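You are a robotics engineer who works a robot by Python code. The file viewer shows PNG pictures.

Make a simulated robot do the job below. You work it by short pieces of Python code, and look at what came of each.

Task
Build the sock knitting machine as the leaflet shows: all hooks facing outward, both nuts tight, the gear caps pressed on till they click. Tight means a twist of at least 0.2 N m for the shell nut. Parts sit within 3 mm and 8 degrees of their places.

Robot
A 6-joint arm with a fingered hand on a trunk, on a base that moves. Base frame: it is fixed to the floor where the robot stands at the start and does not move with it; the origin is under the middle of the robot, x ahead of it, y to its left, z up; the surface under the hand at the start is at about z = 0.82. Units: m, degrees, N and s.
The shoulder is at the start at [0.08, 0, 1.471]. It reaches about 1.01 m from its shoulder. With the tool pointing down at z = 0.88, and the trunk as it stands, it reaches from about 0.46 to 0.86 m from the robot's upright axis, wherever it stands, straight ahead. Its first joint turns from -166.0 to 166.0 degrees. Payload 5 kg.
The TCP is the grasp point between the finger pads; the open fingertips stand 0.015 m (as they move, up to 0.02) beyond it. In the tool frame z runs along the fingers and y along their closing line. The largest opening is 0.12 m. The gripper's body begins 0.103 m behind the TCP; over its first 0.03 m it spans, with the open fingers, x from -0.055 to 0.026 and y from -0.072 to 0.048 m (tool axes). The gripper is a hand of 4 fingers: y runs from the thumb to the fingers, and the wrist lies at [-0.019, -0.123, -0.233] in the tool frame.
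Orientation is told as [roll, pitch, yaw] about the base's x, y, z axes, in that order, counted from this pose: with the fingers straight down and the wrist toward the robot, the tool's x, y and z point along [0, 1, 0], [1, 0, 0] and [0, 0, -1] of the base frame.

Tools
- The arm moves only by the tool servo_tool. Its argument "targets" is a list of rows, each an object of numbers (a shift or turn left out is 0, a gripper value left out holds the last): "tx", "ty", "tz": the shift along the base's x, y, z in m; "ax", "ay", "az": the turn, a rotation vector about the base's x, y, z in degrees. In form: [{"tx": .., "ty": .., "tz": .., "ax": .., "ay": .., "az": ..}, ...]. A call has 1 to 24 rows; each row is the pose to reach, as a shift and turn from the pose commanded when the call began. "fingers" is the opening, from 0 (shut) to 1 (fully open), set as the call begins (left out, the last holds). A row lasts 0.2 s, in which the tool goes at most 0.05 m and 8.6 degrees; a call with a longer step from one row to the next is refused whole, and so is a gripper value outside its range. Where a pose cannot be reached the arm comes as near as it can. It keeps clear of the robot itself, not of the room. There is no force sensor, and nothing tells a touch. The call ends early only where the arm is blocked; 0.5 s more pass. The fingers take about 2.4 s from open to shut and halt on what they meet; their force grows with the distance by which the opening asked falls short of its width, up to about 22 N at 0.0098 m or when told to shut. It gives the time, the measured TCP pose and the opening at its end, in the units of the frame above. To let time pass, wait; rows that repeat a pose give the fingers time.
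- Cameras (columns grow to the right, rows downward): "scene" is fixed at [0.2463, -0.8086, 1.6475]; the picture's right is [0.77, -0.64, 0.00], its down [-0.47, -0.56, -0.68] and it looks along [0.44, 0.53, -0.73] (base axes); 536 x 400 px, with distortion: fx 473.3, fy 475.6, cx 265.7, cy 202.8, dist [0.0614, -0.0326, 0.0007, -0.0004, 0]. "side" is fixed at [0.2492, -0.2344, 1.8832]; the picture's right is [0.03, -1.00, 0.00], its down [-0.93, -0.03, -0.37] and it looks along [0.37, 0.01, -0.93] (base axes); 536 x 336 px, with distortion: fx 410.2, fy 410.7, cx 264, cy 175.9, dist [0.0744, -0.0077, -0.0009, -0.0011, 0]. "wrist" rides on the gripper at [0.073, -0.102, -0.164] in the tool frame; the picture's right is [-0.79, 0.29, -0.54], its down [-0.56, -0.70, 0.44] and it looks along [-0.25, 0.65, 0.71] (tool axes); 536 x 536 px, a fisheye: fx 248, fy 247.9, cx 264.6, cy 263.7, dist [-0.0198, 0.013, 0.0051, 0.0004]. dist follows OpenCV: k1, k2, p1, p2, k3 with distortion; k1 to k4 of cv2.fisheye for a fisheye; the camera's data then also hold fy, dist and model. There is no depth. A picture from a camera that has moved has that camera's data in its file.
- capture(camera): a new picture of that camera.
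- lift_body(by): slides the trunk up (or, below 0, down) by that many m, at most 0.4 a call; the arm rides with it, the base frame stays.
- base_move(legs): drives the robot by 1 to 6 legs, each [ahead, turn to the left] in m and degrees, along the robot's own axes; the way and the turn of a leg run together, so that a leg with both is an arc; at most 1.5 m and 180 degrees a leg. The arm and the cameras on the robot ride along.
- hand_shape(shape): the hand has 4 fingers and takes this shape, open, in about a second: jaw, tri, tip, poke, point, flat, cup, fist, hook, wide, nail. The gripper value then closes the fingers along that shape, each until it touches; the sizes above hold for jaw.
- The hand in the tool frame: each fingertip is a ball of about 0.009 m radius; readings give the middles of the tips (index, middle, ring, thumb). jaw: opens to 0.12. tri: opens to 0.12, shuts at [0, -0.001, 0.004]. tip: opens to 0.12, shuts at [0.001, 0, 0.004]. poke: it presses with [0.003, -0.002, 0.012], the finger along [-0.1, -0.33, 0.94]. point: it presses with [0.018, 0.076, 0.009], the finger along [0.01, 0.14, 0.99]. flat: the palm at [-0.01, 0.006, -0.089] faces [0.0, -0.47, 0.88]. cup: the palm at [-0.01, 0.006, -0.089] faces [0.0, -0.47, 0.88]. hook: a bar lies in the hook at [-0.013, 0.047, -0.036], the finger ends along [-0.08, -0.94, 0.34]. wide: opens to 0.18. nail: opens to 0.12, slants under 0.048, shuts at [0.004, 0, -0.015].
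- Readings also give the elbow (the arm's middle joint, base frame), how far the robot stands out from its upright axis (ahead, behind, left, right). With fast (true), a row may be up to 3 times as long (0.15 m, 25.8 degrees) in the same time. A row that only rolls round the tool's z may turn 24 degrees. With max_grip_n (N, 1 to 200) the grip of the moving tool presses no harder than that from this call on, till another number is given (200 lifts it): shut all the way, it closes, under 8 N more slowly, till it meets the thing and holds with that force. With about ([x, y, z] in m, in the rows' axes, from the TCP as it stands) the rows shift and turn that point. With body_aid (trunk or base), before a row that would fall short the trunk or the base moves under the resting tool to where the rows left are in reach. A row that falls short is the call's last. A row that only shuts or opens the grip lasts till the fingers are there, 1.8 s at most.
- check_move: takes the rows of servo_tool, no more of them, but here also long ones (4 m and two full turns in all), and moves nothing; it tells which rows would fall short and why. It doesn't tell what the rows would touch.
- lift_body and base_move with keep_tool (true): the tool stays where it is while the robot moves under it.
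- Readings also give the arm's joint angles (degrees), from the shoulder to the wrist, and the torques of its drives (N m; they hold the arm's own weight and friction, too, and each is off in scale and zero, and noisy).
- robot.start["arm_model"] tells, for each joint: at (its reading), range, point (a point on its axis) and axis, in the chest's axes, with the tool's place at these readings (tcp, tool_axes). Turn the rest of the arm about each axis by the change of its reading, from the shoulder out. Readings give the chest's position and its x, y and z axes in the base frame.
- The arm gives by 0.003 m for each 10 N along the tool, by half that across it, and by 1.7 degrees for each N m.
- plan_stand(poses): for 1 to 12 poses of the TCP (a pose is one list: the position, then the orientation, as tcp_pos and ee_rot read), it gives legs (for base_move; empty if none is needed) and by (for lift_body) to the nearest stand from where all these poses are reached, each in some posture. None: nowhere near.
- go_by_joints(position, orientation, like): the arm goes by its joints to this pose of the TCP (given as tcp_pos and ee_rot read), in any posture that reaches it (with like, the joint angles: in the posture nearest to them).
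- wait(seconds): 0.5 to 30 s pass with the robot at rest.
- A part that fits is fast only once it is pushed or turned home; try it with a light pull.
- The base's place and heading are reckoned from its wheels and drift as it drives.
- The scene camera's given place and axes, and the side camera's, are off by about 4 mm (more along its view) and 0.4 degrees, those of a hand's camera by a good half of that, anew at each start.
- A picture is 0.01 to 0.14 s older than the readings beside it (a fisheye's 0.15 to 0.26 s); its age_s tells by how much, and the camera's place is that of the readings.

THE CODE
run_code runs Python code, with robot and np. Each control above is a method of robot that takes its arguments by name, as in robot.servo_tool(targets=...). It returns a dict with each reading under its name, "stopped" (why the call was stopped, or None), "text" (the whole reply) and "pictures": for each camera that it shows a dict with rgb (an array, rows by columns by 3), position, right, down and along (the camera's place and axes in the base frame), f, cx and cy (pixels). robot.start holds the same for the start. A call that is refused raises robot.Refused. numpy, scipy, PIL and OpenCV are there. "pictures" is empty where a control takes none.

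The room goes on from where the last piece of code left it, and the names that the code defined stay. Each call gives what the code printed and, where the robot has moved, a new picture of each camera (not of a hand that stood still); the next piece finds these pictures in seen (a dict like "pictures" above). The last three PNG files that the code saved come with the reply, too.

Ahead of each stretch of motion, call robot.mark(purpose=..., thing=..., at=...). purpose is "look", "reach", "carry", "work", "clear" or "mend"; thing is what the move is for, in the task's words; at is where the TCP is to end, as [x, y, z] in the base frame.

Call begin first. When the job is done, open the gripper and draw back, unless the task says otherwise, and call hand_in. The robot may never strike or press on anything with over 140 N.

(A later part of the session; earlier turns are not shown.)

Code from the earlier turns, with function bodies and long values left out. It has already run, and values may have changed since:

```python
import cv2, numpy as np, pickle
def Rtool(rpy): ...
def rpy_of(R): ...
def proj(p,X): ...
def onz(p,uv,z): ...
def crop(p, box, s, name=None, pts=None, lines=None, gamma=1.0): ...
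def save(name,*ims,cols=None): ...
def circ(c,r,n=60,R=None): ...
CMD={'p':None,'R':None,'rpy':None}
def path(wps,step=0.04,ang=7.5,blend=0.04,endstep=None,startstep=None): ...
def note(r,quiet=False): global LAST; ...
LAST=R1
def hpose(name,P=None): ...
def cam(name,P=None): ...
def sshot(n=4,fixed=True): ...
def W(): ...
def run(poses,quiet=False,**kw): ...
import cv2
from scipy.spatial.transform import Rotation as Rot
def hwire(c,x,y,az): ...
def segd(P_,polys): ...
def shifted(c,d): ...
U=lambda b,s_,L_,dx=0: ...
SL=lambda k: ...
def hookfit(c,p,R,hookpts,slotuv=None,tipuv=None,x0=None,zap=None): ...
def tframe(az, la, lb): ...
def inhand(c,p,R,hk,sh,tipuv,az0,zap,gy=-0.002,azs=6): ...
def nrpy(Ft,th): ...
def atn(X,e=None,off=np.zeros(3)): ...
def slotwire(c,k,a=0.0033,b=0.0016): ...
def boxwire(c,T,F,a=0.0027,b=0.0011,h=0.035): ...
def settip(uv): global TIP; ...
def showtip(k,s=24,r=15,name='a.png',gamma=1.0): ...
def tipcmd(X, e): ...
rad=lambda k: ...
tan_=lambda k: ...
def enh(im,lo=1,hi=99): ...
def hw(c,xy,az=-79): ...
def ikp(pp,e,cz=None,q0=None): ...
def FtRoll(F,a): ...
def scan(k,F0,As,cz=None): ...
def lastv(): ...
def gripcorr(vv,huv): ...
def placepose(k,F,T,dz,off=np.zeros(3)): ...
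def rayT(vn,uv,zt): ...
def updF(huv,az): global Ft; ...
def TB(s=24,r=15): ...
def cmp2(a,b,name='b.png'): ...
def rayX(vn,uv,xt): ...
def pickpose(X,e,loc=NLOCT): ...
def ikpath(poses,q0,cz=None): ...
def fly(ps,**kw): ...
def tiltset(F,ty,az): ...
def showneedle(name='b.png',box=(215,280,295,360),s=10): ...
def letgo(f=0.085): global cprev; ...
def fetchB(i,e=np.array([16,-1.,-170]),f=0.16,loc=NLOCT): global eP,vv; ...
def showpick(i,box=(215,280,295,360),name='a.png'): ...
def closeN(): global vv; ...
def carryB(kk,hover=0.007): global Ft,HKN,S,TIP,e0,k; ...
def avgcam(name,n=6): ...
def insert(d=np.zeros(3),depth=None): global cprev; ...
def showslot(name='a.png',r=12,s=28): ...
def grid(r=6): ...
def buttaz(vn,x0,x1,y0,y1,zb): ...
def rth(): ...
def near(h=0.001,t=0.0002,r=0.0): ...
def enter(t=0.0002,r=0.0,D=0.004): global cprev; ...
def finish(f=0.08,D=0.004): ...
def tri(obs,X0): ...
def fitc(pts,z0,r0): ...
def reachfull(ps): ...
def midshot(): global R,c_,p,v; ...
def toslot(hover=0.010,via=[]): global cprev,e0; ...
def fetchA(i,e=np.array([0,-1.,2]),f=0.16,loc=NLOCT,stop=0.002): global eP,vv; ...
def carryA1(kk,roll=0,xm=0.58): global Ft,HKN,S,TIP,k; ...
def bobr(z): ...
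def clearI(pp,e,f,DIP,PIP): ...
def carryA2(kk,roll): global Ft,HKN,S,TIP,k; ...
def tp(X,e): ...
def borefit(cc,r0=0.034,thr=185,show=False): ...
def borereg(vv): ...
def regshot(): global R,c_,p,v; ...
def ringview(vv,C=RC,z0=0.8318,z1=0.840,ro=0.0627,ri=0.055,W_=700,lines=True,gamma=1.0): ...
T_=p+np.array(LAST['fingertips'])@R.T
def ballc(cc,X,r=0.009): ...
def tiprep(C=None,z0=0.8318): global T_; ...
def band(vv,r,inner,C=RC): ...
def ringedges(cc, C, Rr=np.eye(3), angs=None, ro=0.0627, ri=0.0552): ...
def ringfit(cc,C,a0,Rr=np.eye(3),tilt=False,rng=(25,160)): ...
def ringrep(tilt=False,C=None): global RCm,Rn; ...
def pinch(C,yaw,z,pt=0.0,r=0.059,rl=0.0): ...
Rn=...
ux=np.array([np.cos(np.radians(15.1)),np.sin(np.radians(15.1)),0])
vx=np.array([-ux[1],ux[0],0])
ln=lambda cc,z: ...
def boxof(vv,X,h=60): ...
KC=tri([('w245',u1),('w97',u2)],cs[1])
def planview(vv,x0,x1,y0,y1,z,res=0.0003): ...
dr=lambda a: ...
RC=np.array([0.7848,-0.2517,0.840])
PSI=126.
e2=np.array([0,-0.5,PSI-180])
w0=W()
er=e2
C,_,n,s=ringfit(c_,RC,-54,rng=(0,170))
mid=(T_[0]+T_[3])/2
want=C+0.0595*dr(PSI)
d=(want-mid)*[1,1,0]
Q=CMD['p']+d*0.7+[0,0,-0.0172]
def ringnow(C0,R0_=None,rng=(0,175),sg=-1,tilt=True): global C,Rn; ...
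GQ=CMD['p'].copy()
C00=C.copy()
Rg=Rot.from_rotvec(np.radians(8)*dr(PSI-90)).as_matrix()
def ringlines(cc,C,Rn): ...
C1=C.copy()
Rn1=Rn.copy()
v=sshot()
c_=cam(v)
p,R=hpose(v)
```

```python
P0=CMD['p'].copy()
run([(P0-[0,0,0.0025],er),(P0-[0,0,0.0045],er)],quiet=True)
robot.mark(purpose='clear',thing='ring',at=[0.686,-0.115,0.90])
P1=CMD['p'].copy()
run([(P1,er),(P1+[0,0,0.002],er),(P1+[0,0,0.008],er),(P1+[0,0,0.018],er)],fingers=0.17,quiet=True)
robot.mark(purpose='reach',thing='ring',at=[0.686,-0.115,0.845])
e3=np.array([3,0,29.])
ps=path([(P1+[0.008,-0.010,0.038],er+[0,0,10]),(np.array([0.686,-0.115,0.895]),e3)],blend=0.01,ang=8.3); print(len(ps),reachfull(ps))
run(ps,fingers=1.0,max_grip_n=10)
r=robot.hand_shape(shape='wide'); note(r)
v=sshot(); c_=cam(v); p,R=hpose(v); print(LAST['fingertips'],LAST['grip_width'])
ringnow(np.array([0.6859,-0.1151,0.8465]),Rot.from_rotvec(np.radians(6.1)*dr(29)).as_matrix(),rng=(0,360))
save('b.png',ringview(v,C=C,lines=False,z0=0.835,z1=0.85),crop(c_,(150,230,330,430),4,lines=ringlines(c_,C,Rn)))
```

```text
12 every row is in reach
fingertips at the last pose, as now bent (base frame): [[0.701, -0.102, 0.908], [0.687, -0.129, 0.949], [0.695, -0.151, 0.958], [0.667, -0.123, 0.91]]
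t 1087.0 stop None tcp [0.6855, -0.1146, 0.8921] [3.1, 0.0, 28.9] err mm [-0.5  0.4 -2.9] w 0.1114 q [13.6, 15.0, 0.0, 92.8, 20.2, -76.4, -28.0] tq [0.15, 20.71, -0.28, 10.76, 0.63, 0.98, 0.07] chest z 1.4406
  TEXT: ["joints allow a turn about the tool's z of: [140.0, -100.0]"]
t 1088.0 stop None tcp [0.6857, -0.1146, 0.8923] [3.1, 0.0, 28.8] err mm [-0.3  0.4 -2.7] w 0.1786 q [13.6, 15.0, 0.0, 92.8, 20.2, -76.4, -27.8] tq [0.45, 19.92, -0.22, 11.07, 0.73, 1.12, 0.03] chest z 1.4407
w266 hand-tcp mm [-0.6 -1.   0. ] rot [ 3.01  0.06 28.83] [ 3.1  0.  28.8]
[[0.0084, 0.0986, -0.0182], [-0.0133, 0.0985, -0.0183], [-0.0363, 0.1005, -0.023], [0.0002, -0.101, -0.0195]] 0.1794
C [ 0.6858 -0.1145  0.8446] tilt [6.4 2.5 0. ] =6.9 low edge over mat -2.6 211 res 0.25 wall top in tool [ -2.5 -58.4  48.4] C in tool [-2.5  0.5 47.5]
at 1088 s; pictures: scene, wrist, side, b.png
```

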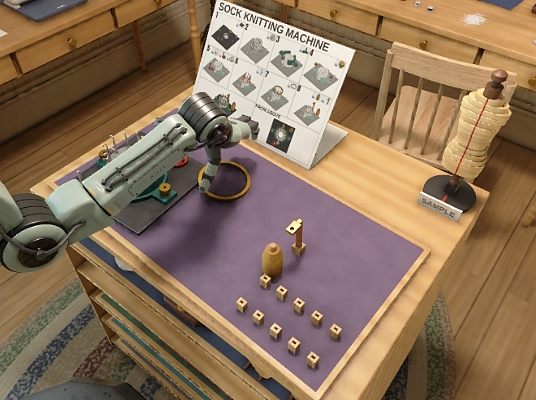

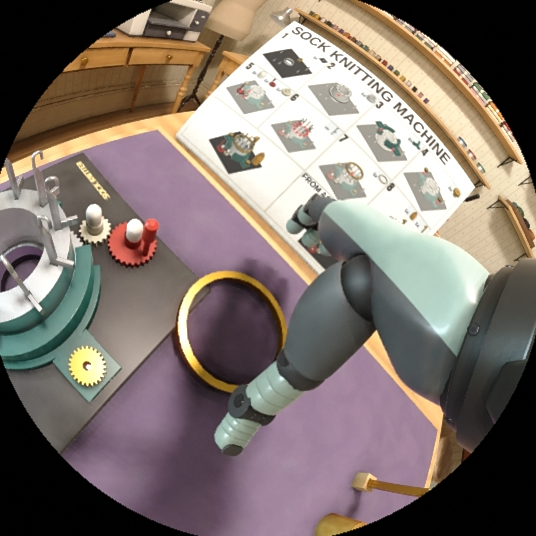

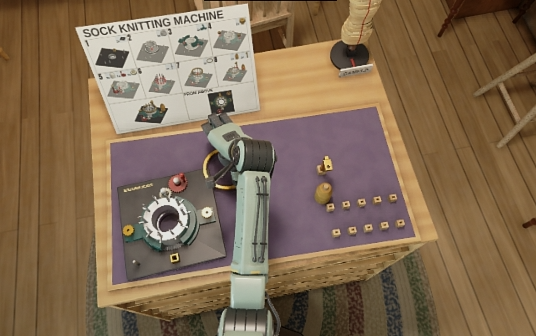

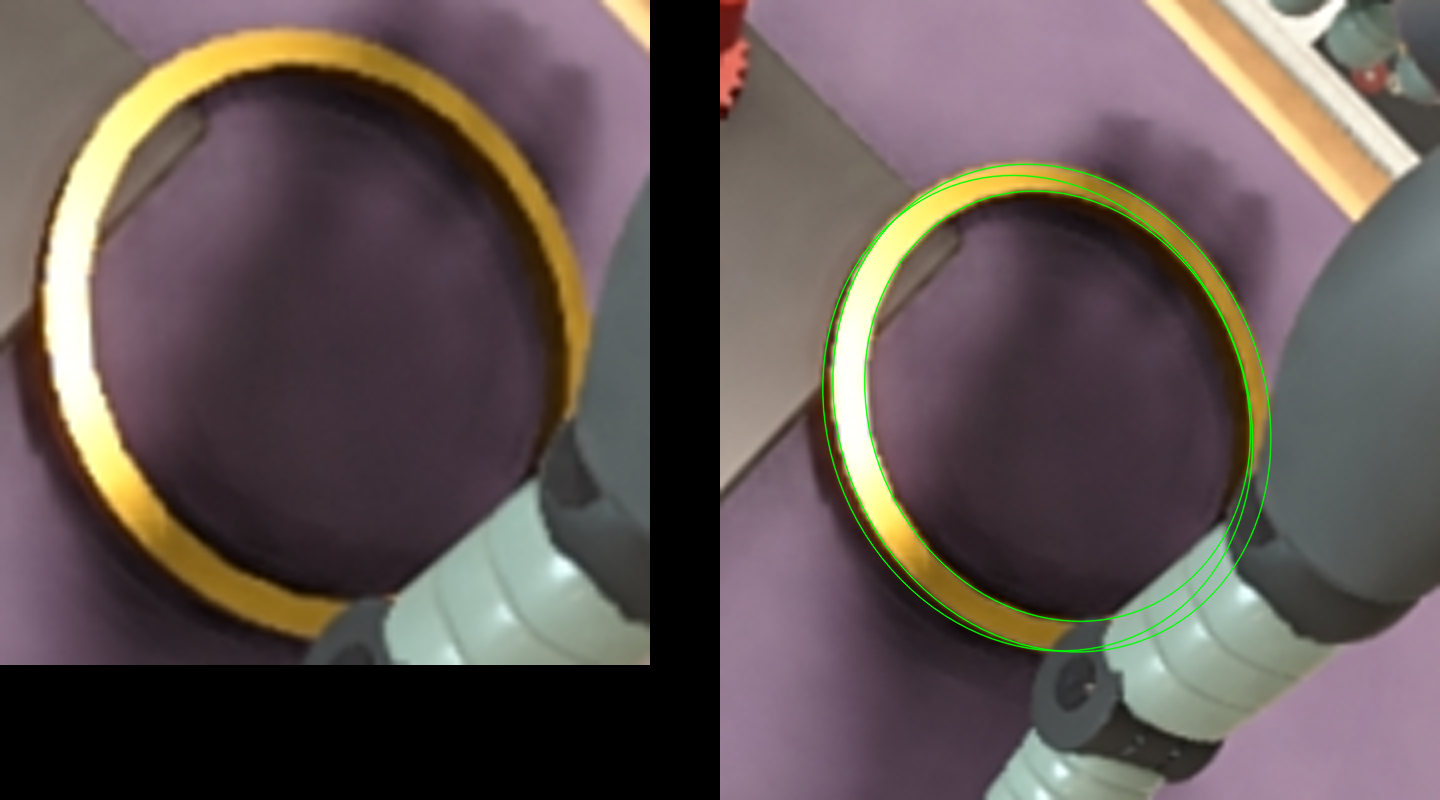

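```python
RC=np.array([0.6858,-0.1145,0.8464]); Rn0=Rot.from_rotvec(np.radians(6.1)*dr(29)).as_matrix()
er=np.array([0.7,0.1,29.]); RL=np.array([-0.002,0.0,0.0035])
Q=pickpose(np.r_[RC[:2],0.8318+0.0108],er,loc=RL)[0]-np.array([-0.0005,0.0003,-0.002])
P0=CMD['p'].copy(); ea=CMD['rpy'].copy()
run([(P0+(Q-P0)*s,ea+(er-ea)*min(1,1.3*s)) for s in (0.12,0.35,0.6,0.8,0.94,1)],fingers=0.74)
v=sshot(); c_=cam(v); p,R=hpose(v); print(LAST['fingertips'],LAST['grip_width']); w0=W()
def ringrep(C0,R0_,tilt=False,rng=(25,160)):
    global C,Rn
    C,Rn,n,s=ringfit(c_,C0,rpy_of(R)[2],Rr=R0_,tilt=tilt,rng=rng); T=(p+np.array(LAST['fingertips'])@R.T-C)@Rn
    print('ring',C.round(4),'tilt',np.degrees(Rot.from_matrix(Rn).as_rotvec()).round(1),n,round(s*1000,2),'in tool',(R.T@(C-p)*1000).round(1),'tips r',(np.hypot(T[:,0],T[:,1])*1000).round(1),'z',(T[:,2]*1000+8).round(1))
ringrep(RC,Rn0); tiprep(RC)
save('b.png',crop(c_,(170,220,330,430),4),crop(c_,(170,220,330,430),4,lines=ringlines(c_,C,Rn)))
```

```text
t 1090.1 stop None tcp [0.6852, -0.1141, 0.8458] [0.6, 0.0, 28.7] err mm [-0.2 -1.  -2.3] w 0.1356 q [12.3, 13.3, 0.0, 87.4, 18.4, -68.4, -29.9] tq [0.61, 20.72, -0.36, 10.98, 0.71, 1.09, 0.01] chest z 1.4406
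  TEXT: ["joints allow a turn about the tool's z of: [150.0, -90.0]"]
w267 hand-tcp mm [-0.9  1.2 -0.4] rot [ 0.54  0.06 28.66] [ 0.6 -0.1 28.7]
[[0.0081, 0.0758, 0.0003], [-0.0136, 0.0754, 0.0012], [-0.035, 0.0757, -0.0024], [0.0001, -0.0751, -0.0018]] 0.1339
ring [ 0.6851 -0.1159  0.8489] tilt [5.3 3.  0. ] 128 0.22 in tool [-1.6 -1.1 -2.9] tips r [77.5 77.5 83.7 74. ] z [ 4.   5.2 10.8  6.7]
[[62.0, 44.0, 14.0], [72.1, 24.8, 12.9], [82.6, 6.1, 16.3], [-66.5, -35.4, 16.0]] [76.1 76.2 82.9 75.4]
at 1091 s; pictures: scene, wrist, side, b.png
```

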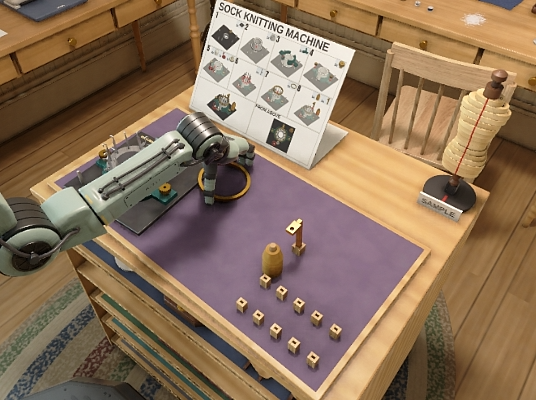

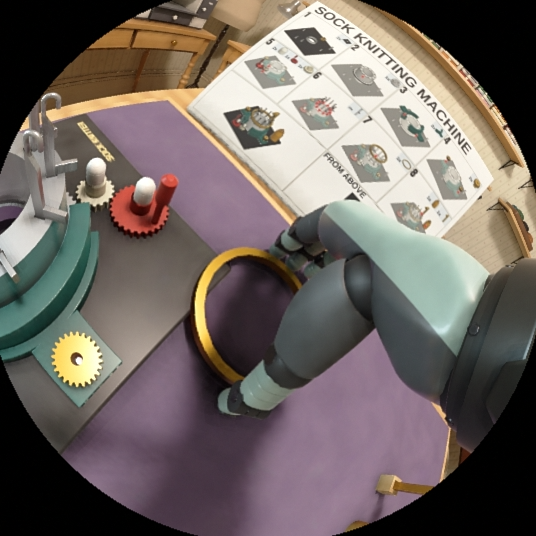

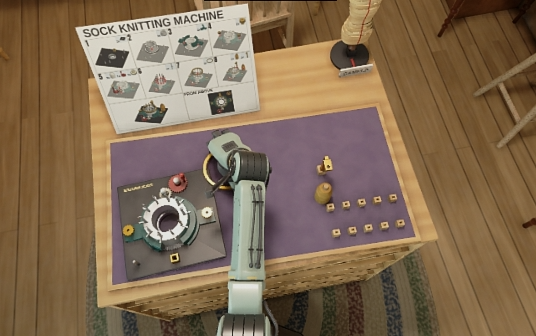

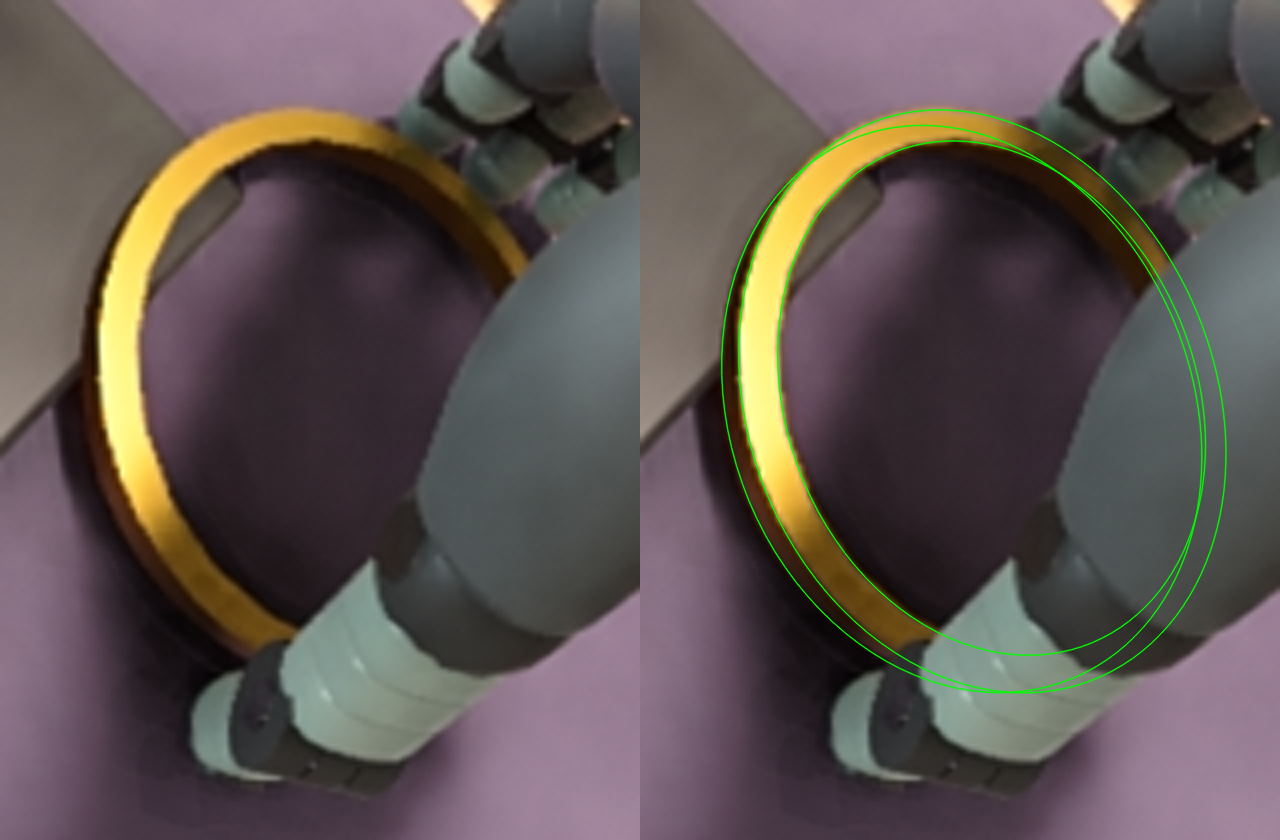

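```python
Q=CMD['p']+[0,0,-0.0007]
run([(Q,er)],quiet=True)
run([(Q,er)],fingers=0.62,max_grip_n=8)
v=sshot(); c_=cam(v); p,R=hpose(v); print(LAST['fingertips'],LAST['grip_width'],'dW',W()-w0); ringrep(RC,Rn0); tiprep(RC)
cprev=c_; CT_=R.T@(C-p); RT_=R.T@Rn
robot.mark(purpose='carry',thing='ring',at=[0.522,0.02,0.922])
run([(Q+[0,0,0.002],er),(Q+[0,0,0.006],er),(Q+[0,0,0.013],er)])
v=sshot(); c_=cam(v); p,R=hpose(v); print(LAST['fingertips'],LAST['grip_width'],'dW',W()-w0)
save('a.png',crop(cprev,(175,225,325,425),5),crop(c_,(175,225,325,425),5))
ringrep(p+R@CT_,R@RT_)
```

```text
t 1092.2 stop None tcp [0.6852, -0.1141, 0.8463] [0.6, 0.0, 28.7] err mm [-0.2 -1.  -1.1] w 0.1146 q [12.2, 13.4, 0.0, 87.4, 18.3, -68.4, -29.8] tq [-0.77, 19.74, -0.07, 10.02, 0.7, 1.22, 0.12] chest z 1.4407
  TEXT: ["joints allow a turn about the tool's z of: [150.0, -90.0]"]
w268 hand-tcp mm [-1.3 -0.4  0.6] rot [ 0.47  0.14 28.63] [ 0.6  0.  28.7]
[[0.008, 0.069, 0.0031], [-0.0144, 0.0674, 0.0038], [-0.035, 0.064, 0.001], [-0.001, -0.0702, 0.0022]] 0.1188 dW [ 1.65  1.12 -3.82  0.08]
ring [ 0.6833 -0.115   0.8508] tilt [5.3 3.  0. ] 127 0.27 in tool [-1.7 -2.  -3.6] tips r [71.6 70.7 74.1 68.2] z [0.4 1.8 6.6 2.2]
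[[55.1, 42.1, 12.3], [64.5, 21.7, 11.4], [71.4, 1.9, 14.0], [-62.7, -32.6, 13.3]] [69.3 68.  71.4 70.7]
t 1093.8 stop None tcp [0.6862, -0.1129, 0.8594] [0.5, 0.0, 28.8] err mm [ 0.8  0.2 -1. ] w 0.1101 q [12.2, 13.6, 0.0, 89.2, 18.0, -70.4, -29.2] tq [0.8, 19.06, -0.11, 10.47, 0.57, 0.81, 0.03] chest z 1.4407
  TEXT: ["joints allow a turn about the tool's z of: [160.0, -100.0]"]
w269 hand-tcp mm [-1.7  0.7  0.1] rot [ 0.49  0.1  28.78] [ 0.6  0.1 28.8]
[[0.0081, 0.062, 0.0054], [-0.0137, 0.0627, 0.0044], [-0.0361, 0.0587, -0.0004], [-0.0013, -0.0604, 0.0055]] 0.1097 dW [-0.03  0.44 -1.97  0.01]
ring [ 0.6743 -0.1211  0.8557] tilt [5.3 3.  0.1] 92 0.26 in tool [ -1.3 -13.9   3.6] tips r [76.4 77.6 80.2 46.5] z [ 5.3  8.4 15.3  6.2]
at 1095 s; pictures: scene, wrist, side, a.png
```

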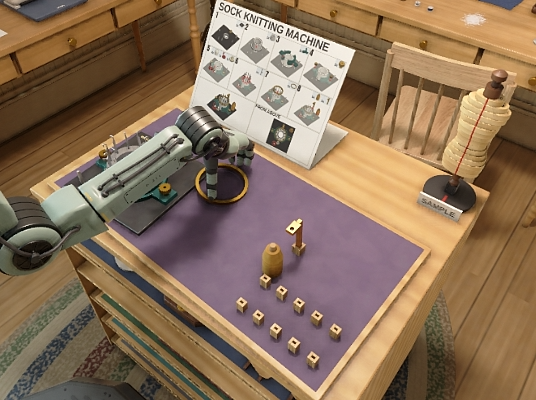

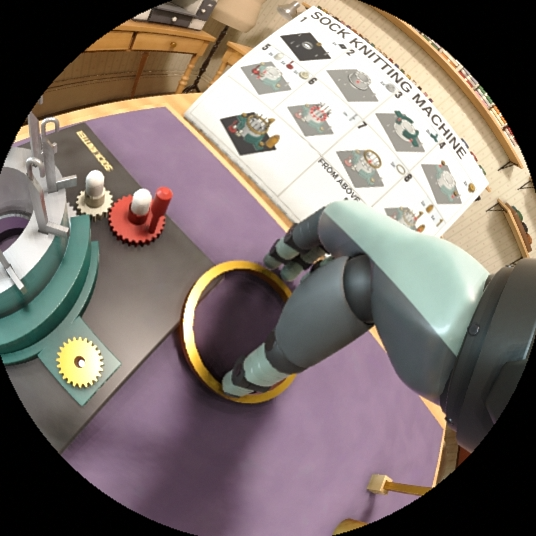

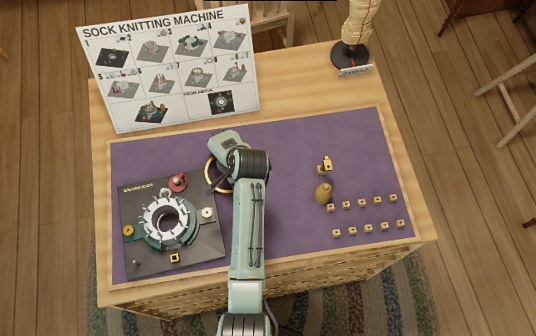

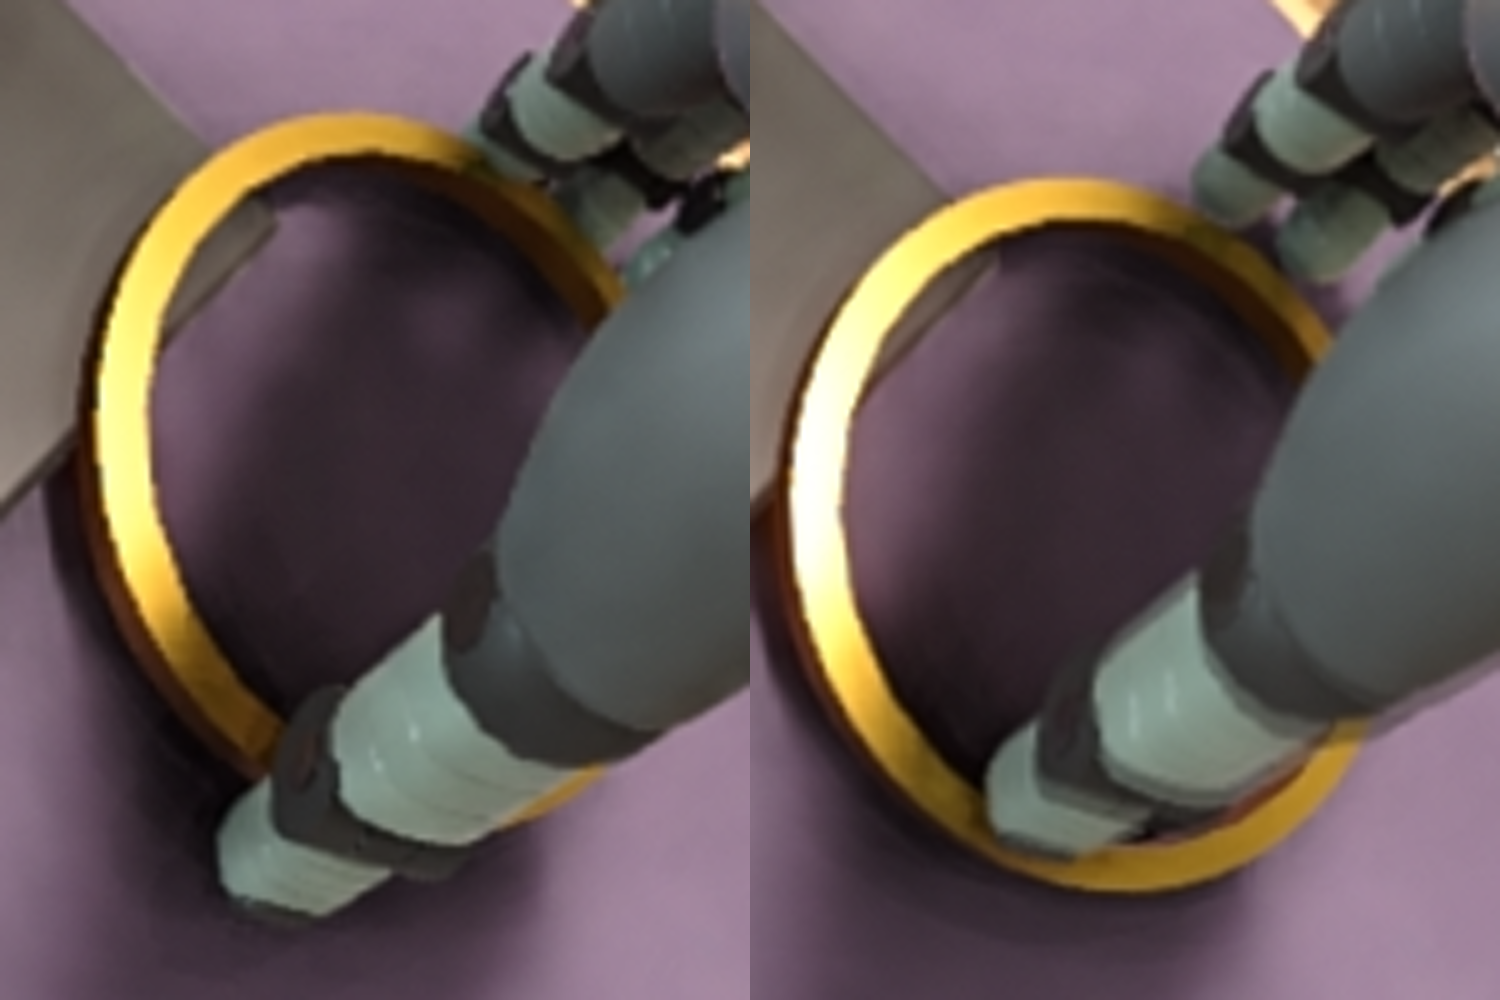

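```python
def toolplane(vv,uv,x):
    cc=cam(vv); pp,RR=hpose(vv); o=np.array(cc['position']); d=onz(cc,np.array(uv,float),0.5)-o
    ot=RR.T@(o-pp); dt=RR.T@d; return ot+dt*(x-ot[0])/dt[0]
def sideview(vv,x,y0=-0.10,y1=0.10,z0=-0.07,z1=0.02,res=0.0002):
    ys=np.arange(y0,y1,res); zs=np.arange(z0,z1,res); Z,Y=np.meshgrid(zs,ys,indexing='ij'); pp,RR=hpose(vv)
    X=pp+np.c_[np.full(Y.size,x),Y.ravel(),Z.ravel()]@RR.T
    u=proj(cam(vv),X).reshape(*Y.shape,2).astype(np.float32)
    im=cv2.remap(cam(vv)['rgb'],u[...,0],u[...,1],cv2.INTER_CUBIC); im=(255*(im/255.)**0.7).astype(np.uint8)
    for y in np.arange(np.ceil(y0/0.01)*0.01,y1,0.01):
        j=int((y-y0)/res); cv2.line(im,(j,0),(j,8),(0,255,0)); cv2.putText(im,'%d'%round(y*1000),(j-12,20),0,0.35,(0,255,0))
    for z in np.arange(np.ceil(z0/0.01)*0.01,z1,0.01):
        j=int((z-z0)/res); cv2.line(im,(0,j),(8,j),(0,255,0)); cv2.putText(im,'%d'%round(z*1000),(10,j+4),0,0.35,(0,255,0))
    cv2.putText(im,vv,(200,45),0,0.6,(0,255,255),1); return im
save('a.png',*[sideview(vv,0.011,y0=-0.105,y1=-0.035) for vv in ('w247','w249','w252','w250','w254','w268','w251','w255')],cols=4)
```

```text
at 1095 s; pictures: a.png
```

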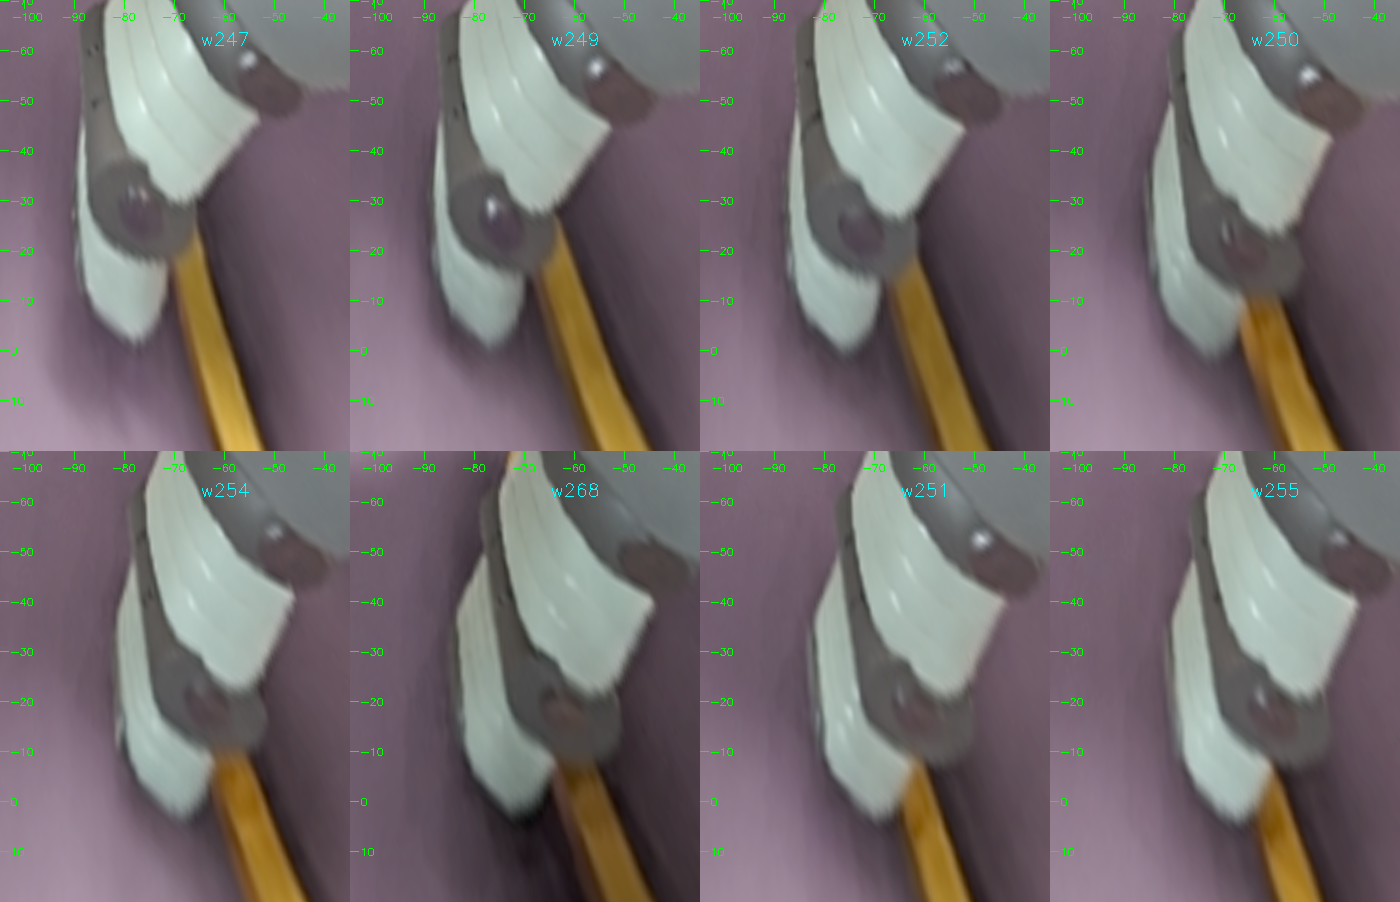

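```python
robot.mark(purpose='mend',thing='ring',at=[0.713,-0.070,0.85])
P0=CMD['p'].copy()
run([(P0+[0,0,0.008],er),(P0+[0.002,0.003,0.020],er+[0,0,2]),(P0+[0.007,0.010,0.028],er+[0.5,0,6])],quiet=True)
r=robot.hand_shape(shape='jaw'); note(r)
v=sshot(); c_=cam(v); p,R=hpose(v); print(LAST['fingertips'],LAST['grip_width'])
ringnow(np.array([0.679,-0.118,0.8465]),Rn0,rng=(0,360)); print('centre u,v from corner',(C-KC)@ux,(C-KC)@vx)
save('b.png',crop(c_,(150,230,330,430),4),crop(c_,(150,230,330,430),4,lines=ringlines(c_,C,Rn)))
```

```text
t 1096.5 stop None tcp [0.692, -0.1041, 0.8859] [0.9, 0.1, 34.8] err mm [-0.4 -1.  -2.5] w 0.1141 q [12.4, 16.5, 0.0, 89.8, 21.2, -75.8, -33.9] tq [0.29, 20.94, -0.18, 10.79, 0.77, 0.96, 0.08] chest z 1.4406
w270 hand-tcp mm [-0.6  0.5  0. ] rot [ 0.69  0.16 34.89] [ 0.9  0.1 34.8]
[[0.0091, 0.0669, 0.005], [-0.0138, 0.0691, 0.0048], [-0.0355, 0.0703, 0.0001], [0.0006, -0.0695, 0.0026]] 0.1141
C [ 0.6749 -0.1203  0.8465] tilt [6.8 1.3 0. ] =6.9 low edge over mat -0.8 161 res 0.27 wall top in tool [ -3.9 -82.   42.4] C in tool [ -4.2 -23.1  39.4]
centre u,v from corner -0.024860708618831637 -0.050548957029935254
at 1099 s; pictures: scene, wrist, side, b.png
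```

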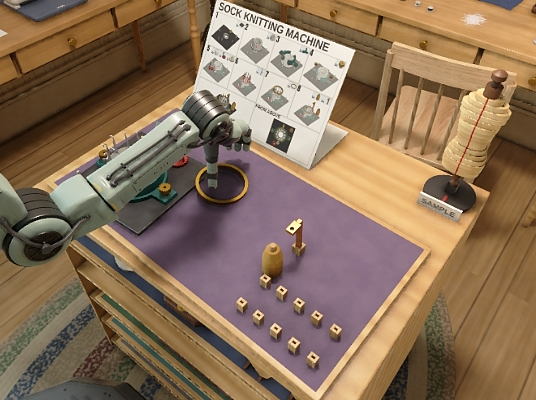

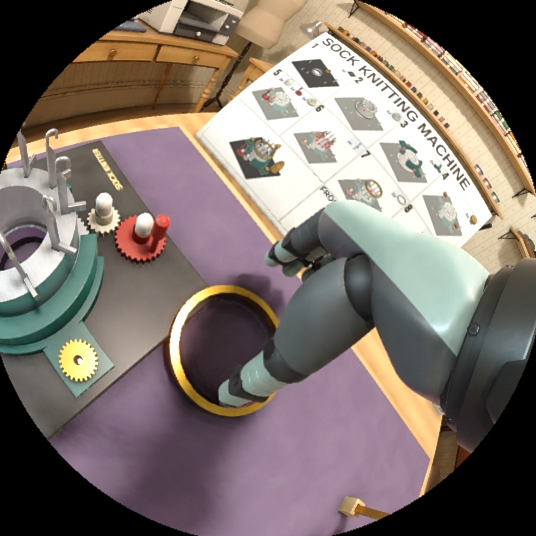

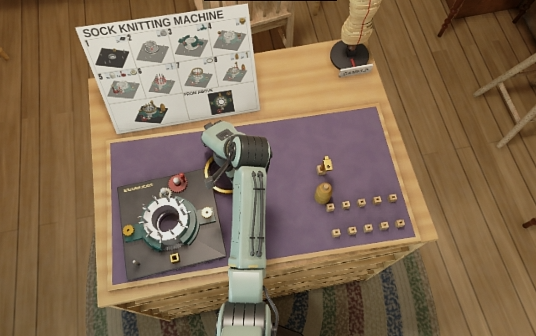

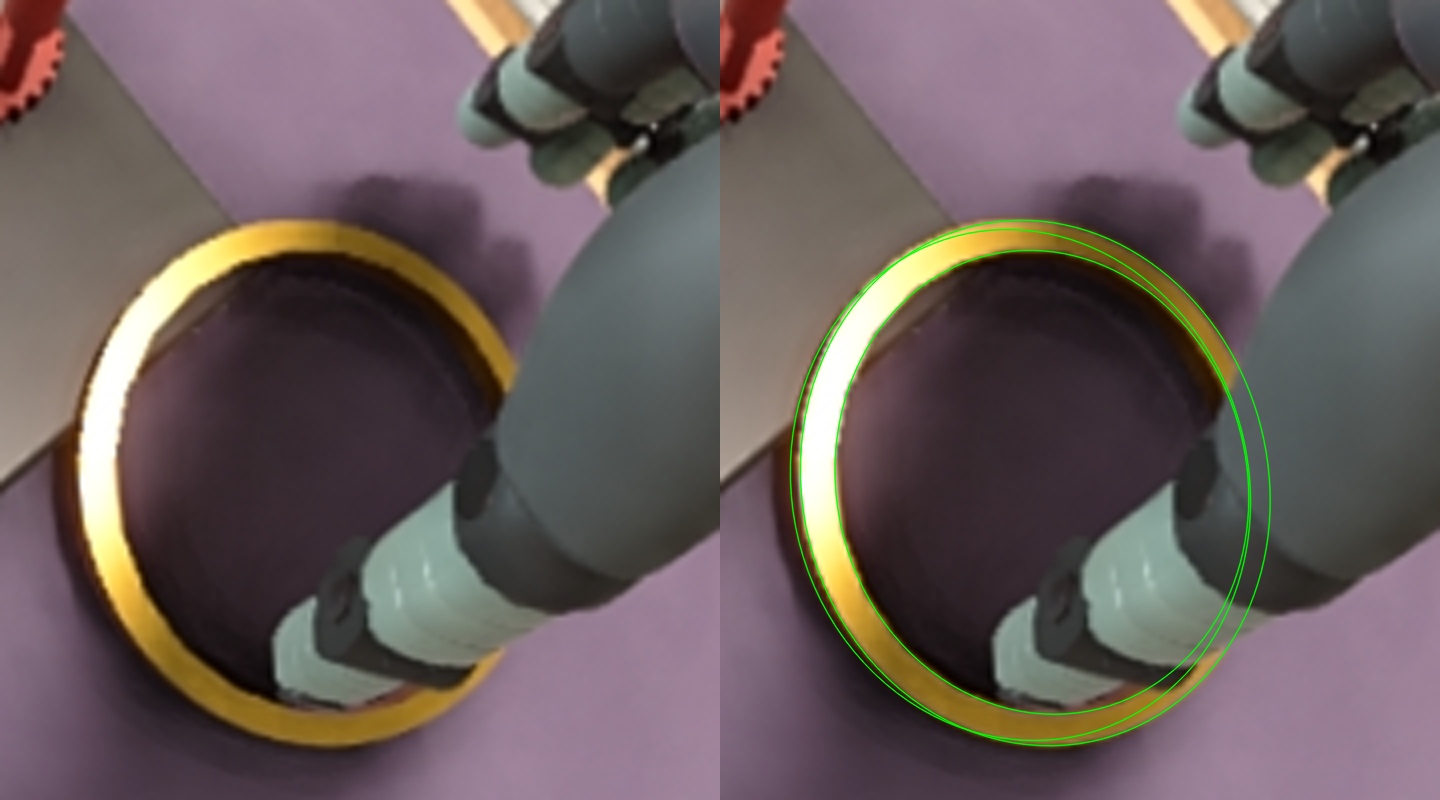

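```python
RC=np.array([0.6749,-0.1203,0.8467]); Rn0=Rot.from_rotvec(np.radians(6.3)*dr(18)).as_matrix()
TP_=56.; JL=np.array([0.0,-0.0006,0.0042])
Fw=Rn0@Rtool([0,0,TP_]); er=np.array(rpy_of(Fw)); Xw=RC+Rn0@(0.059*dr(TP_)-[0,0,0.004]); print(er,Xw)
Q=pickpose(Xw,er,loc=JL)[0]-np.array([-0.0003,-0.0005,-0.002])
P0=CMD['p'].copy(); ea=CMD['rpy'].copy(); ps=[]
for i in range(1,10):
    s=min(1,i/8); s=s*s*(3-2*s); z=np.interp(i,[0,7,8,9],[P0[2],Q[2]+0.026,Q[2]+0.022,Q[2]+0.018])
    ps.append((np.r_[(P0+(Q-P0)*s)[:2],z],ea+(er-ea)*s))
print(reachfull(ps)); run(ps,fingers=0.2,max_grip_n=16)
v=sshot(); c_=cam(v); p,R=hpose(v); print(LAST['fingertips'],LAST['grip_width']); w0=W()
ringrep(RC,Rn0,tilt=True,rng=(20,300)); tiprep(C)
save('b.png',crop(c_,(130,240,330,470),4),crop(c_,(130,240,330,470),4,lines=ringlines(c_,C,Rn)))
```

```text
[ 4.9721 -3.8738 55.8317] [ 0.7078 -0.0712  0.8467]
every row is in reach
fingertips at the last pose, as now bent (base frame): [[0.738, -0.011, 0.87], [0.758, -0.021, 0.868], [0.777, -0.033, 0.871], [0.669, -0.127, 0.863]]
t 1102.9 stop None tcp [0.7074, -0.0703, 0.8707] [5.0, -4.2, 55.8] err mm [-1.2  0.3 -0.2] w 0.0257 q [14.0, 24.8, 0.0, 72.2, 37.0, -78.1, -57.3] tq [0.48, 24.06, -0.04, 10.38, 1.09, 0.55, 0.09] chest z 1.4407
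  TEXT: ["joints allow a turn about the tool's z of: [170.0, -50.0]"]
w271 hand-tcp mm [ 0.5 -0.7 -1.5] rot [ 4.8  -4.   55.78] [ 5.  -4.2 55.8]
[[0.0068, 0.0211, 0.0043], [-0.0145, 0.0212, 0.0036], [-0.0359, 0.022, 0.0002], [0.0002, -0.0218, 0.004]] 0.0248
ring [ 0.6737 -0.1196  0.8475] tilt [ 6.4  2.3 -0. ] 176 0.2 in tool [ -1.1 -61.1  18.3] tips r [82.6 83.4 90.  39.3] z [22.1 23.  26.6 22.4]
[[40.0, 70.7, 36.2], [57.7, 58.9, 35.1], [76.0, 47.3, 36.7], [21.4, 31.6, 32.9]] [81.2 82.4 89.5 38.2]
at 1103 s; pictures: scene, wrist, side, b.png
```

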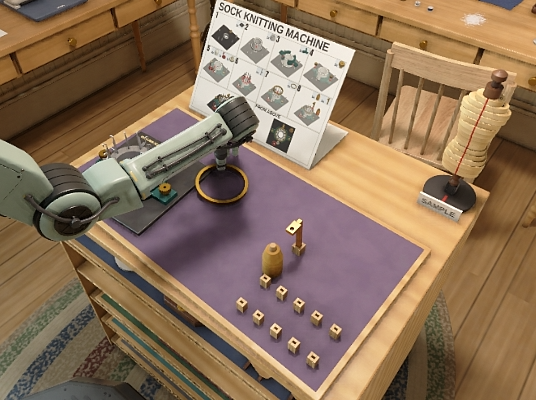

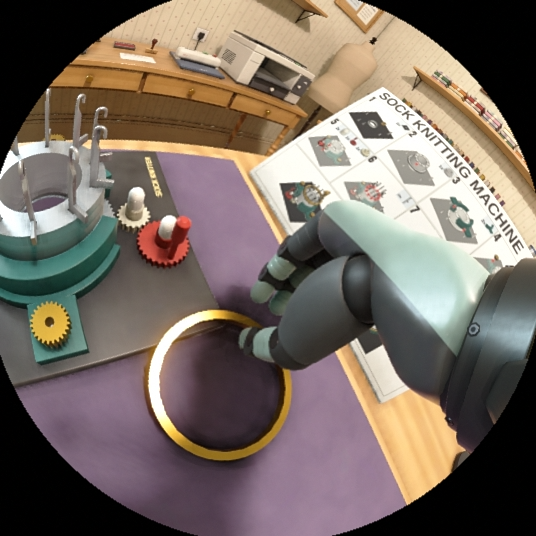

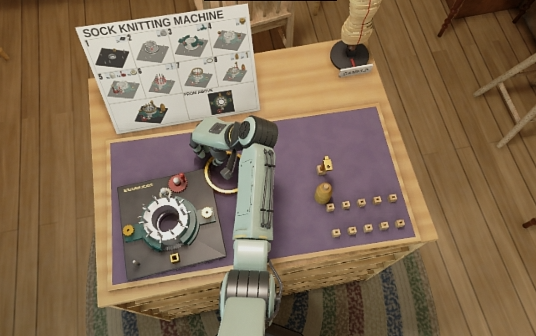

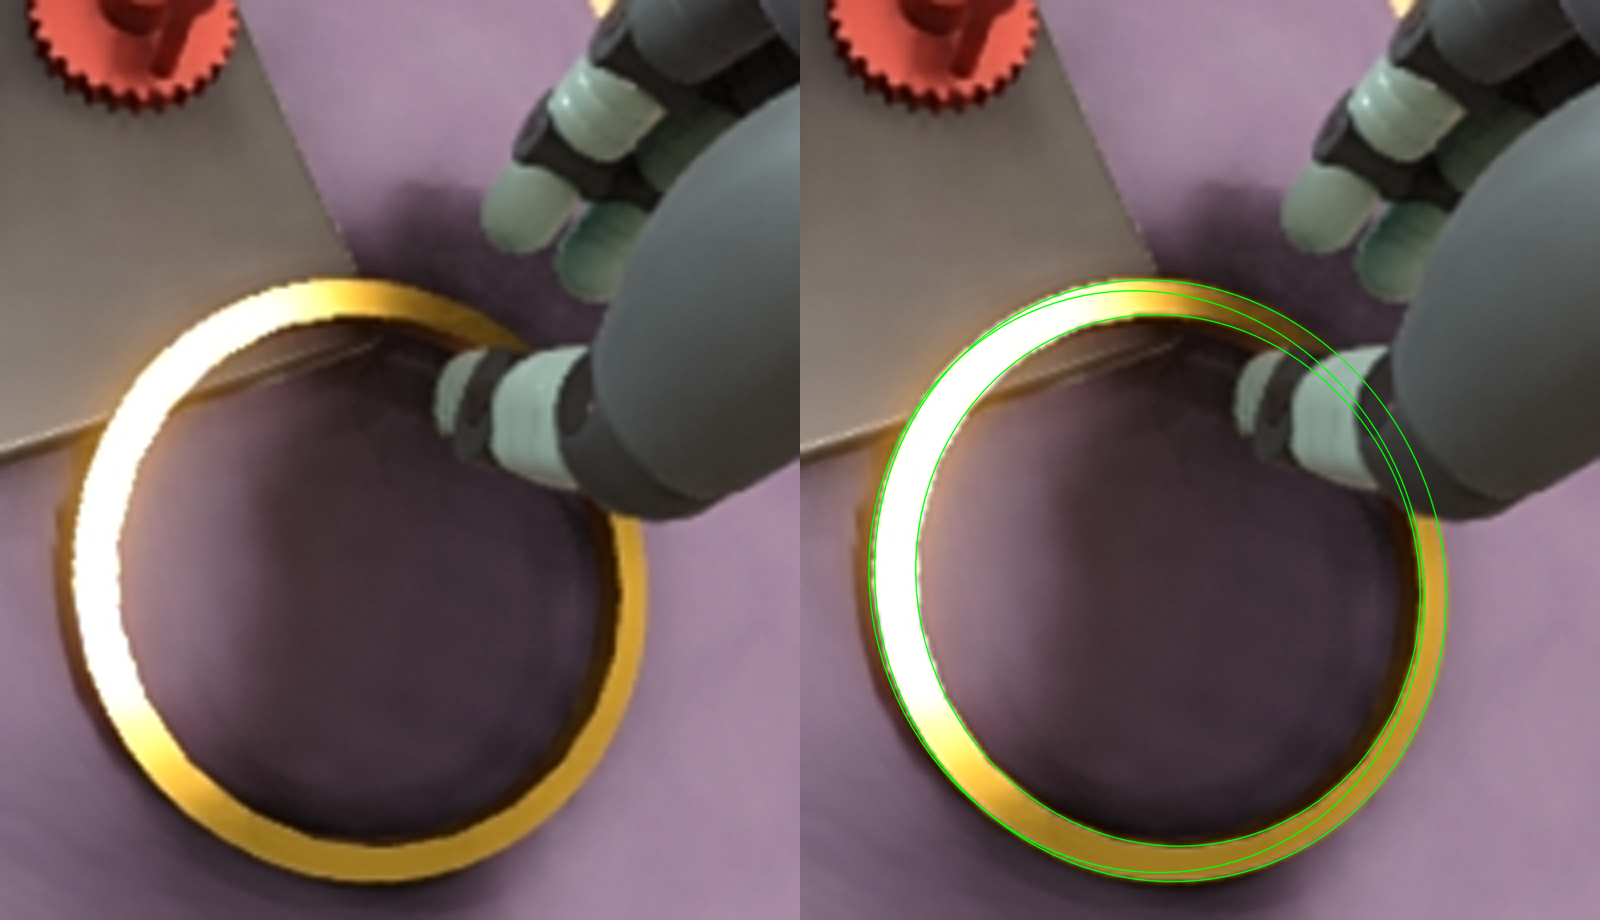

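```python
Q=CMD['p']+R@np.array([-0.0011,-0.0016,0.0188]); dQ=Q-CMD['p']
run([(Q-dQ*0.5,er),(Q-dQ*0.15,er),(Q,er)],quiet=True)
v=sshot(); c_=cam(v); p,R=hpose(v); print('dW',W()-w0); ringrep(C,Rn,tilt=True,rng=(20,300)); tiprep(C)
ct=R.T@(C-p)
if abs(ct[2]+0.0006)<0.0015 and abs(ct[1]+0.0595)<0.003:
    w0=W(); run([(Q,er)],fingers=0,max_grip_n=16)
    v=sshot(); c_=cam(v); p,R=hpose(v); print(LAST['fingertips'],LAST['grip_width'],'dW',W()-w0); ringrep(C,Rn,tilt=True,rng=(20,300)); tiprep(C)
save('b.png',crop(c_,(215,250,335,390),7))
```

```text
w272 hand-tcp mm [-1.7 -1.4  0.4] rot [ 4.78 -4.07 55.89] [ 4.9 -4.2 55.9]
dW [-0.03  0.17 -0.19 -0.06]
ring [ 0.6745 -0.1186  0.847 ] tilt [ 6.7  2.4 -0. ] 183 0.21 in tool [ -0.8 -59.2  -1.3] tips r [80.6 81.5 88.5 37.4] z [2.1 3.2 6.9 2.6]
[[38.5, 71.1, 16.1], [56.2, 59.3, 15.0], [74.5, 47.8, 16.6], [19.9, 32.0, 12.7]] [80.8 81.7 88.4 37.7]
t 1106.3 stop None tcp [0.7072, -0.0693, 0.8496] [4.8, -4.1, 55.8] err mm [-0.8  1.2 -2.4] w 0.0007 q [14.0, 24.7, 0.0, 69.2, 37.5, -75.6, -59.3] tq [0.14, 24.37, -0.03, 10.24, 1.35, 0.53, 0.08] chest z 1.4406
  TEXT: ["joints allow a turn about the tool's z of: [160.0, -50.0]"]
w273 hand-tcp mm [-1.6 -1.3  0.5] rot [ 4.75 -4.08 55.92] [ 4.7 -4.2 55.7]
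[[0.0079, 0.0107, 0.0038], [-0.0139, 0.0101, 0.005], [-0.0361, 0.0064, -0.0002], [-0.0001, -0.0092, 0.0038]] 0.0006 dW [-0.25  0.21  0.88  0.03]
ring [ 0.6755 -0.1169  0.8471] tilt [ 6.5  2.5 -0. ] 185 0.21 in tool [ -0.5 -57.   -1.5] tips r [68.3 68.5 72.8 47.9] z [2.7 1.9 7.5 2.8]
[[30.9, 61.1, 15.6], [48.5, 48.7, 12.6], [65.0, 32.7, 15.7], [26.3, 40.3, 13.5]] [68.5 68.7 72.8 48.1]
at 1107 s; pictures: scene, wrist, side, b.png
```

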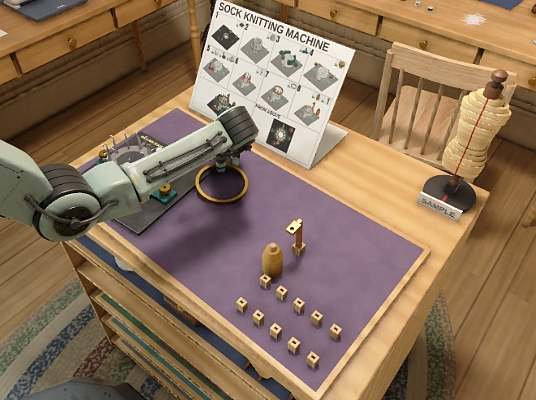

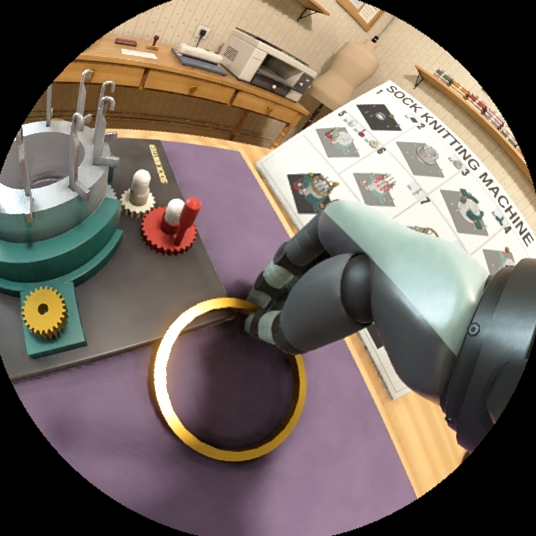

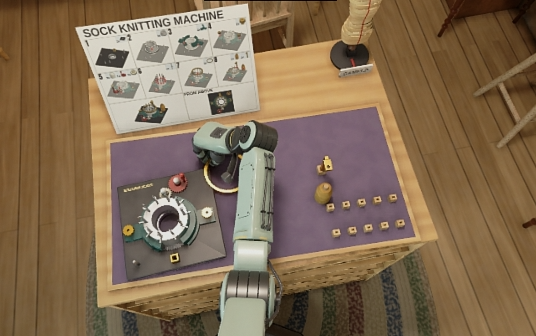

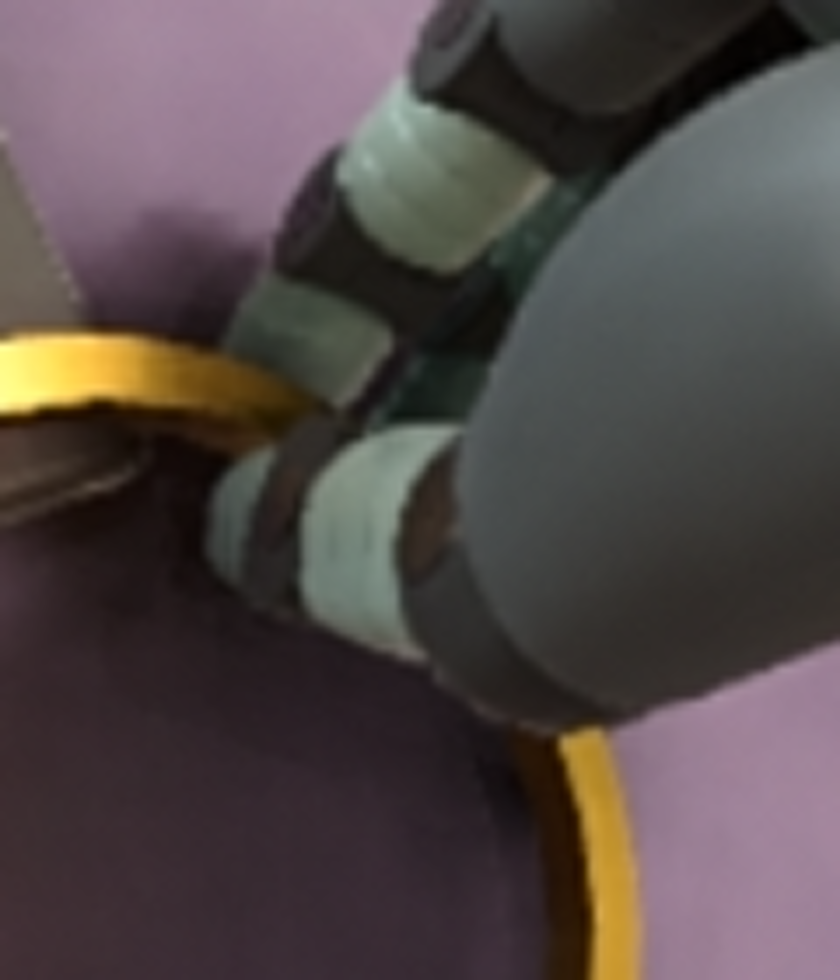

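```python
robot.mark(purpose='carry',thing='ring',at=[0.560,0.065,0.923])
cprev=c_; CT_=R.T@(C-p); RT_=R.T@Rn; Q=CMD['p'].copy(); w0=W()
run([(Q+[0,0,h],er) for h in (0.003,0.009,0.017,0.025)])
v=sshot(); c_=cam(v); p,R=hpose(v); print(LAST['fingertips'],LAST['grip_width'],'dW',W()-w0)
save('a.png',crop(cprev,(135,270,325,480),4),crop(c_,(135,270,325,480),4))
def ringhand():
    global C,Rn,CT_,RT_
    best=None; piv=np.array([0,0.001,0.003])
    for dd in (0,4,8,12,16,20,25):
        Rd=Rot.from_rotvec([np.radians(-dd),0,0]).as_matrix()
        try:
            o=ringfit(c_,p+R@(piv+Rd@(CT_-piv)),rpy_of(R)[2],Rr=R@Rd@RT_,tilt=True,rng=(20,300))
            if best is None or o[2]/max(o[3],0.00015)>best[2]/max(best[3],0.00015): best=o
        except Exception as ex: pass
    C,Rn,n,s=best; CT_=R.T@(C-p); RT_=R.T@Rn; nz=Rn[:,2]; tl=np.degrees(np.arccos(min(1,nz[2])))
    T=(p+np.array(LAST['fingertips'])@R.T-C)@Rn
    print('C',C.round(4),'tilt',np.degrees(Rot.from_matrix(Rn).as_rotvec()).round(1),'=%.1f'%tl,'low edge z %.4f'%(C[2]-0.008*nz[2]-0.0627*np.sin(np.radians(tl))),n,round(s*1000,2),'\n in tool',(CT_*1000).round(1),'n in tool (deg)',np.degrees(np.arcsin(RT_[:2,2])).round(1),'tips r',(np.hypot(T[:,0],T[:,1])*1000).round(1),'z',(T[:,2]*1000+8).round(1))
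print(np.degrees(np.arcsin(RT_[:2,2])).round(1)); ringhand()
```

```text
t 1108.1 stop None tcp [0.7075, -0.0694, 0.874] [4.7, -4.3, 55.7] err mm [-0.5  1.1 -3. ] w 0.0004 q [14.1, 24.6, 0.0, 73.4, 37.0, -78.8, -56.8] tq [0.59, 25.81, -0.17, 10.87, 1.28, 0.58, 0.06] chest z 1.4406
  TEXT: ["joints allow a turn about the tool's z of: [170.0, -50.0]"]
w274 hand-tcp mm [-0.3 -1.2  0.7] rot [ 4.87 -3.84 55.84] [ 5.  -3.9 55.7]
[[0.0076, 0.0096, 0.0042], [-0.0132, 0.0087, 0.0043], [-0.0361, 0.0064, -0.0002], [0.0018, -0.0102, 0.0038]] 0.0007 dW [ 0.37 -0.2   0.26 -0.01]
[-1.   0.1]
C [ 0.6738 -0.1152  0.8577] tilt [17.1 -6.6 -0.6] =18.4 low edge z 0.8304 225 0.18 
 in tool [  1.3 -57.7  13.1] n in tool (deg) [  0.8 -14. ] tips r [67.7 68.1 75.3 48.3] z [0.4 0.3 4.9 5.5]
at 1109 s; pictures: scene, wrist, side, a.png
```

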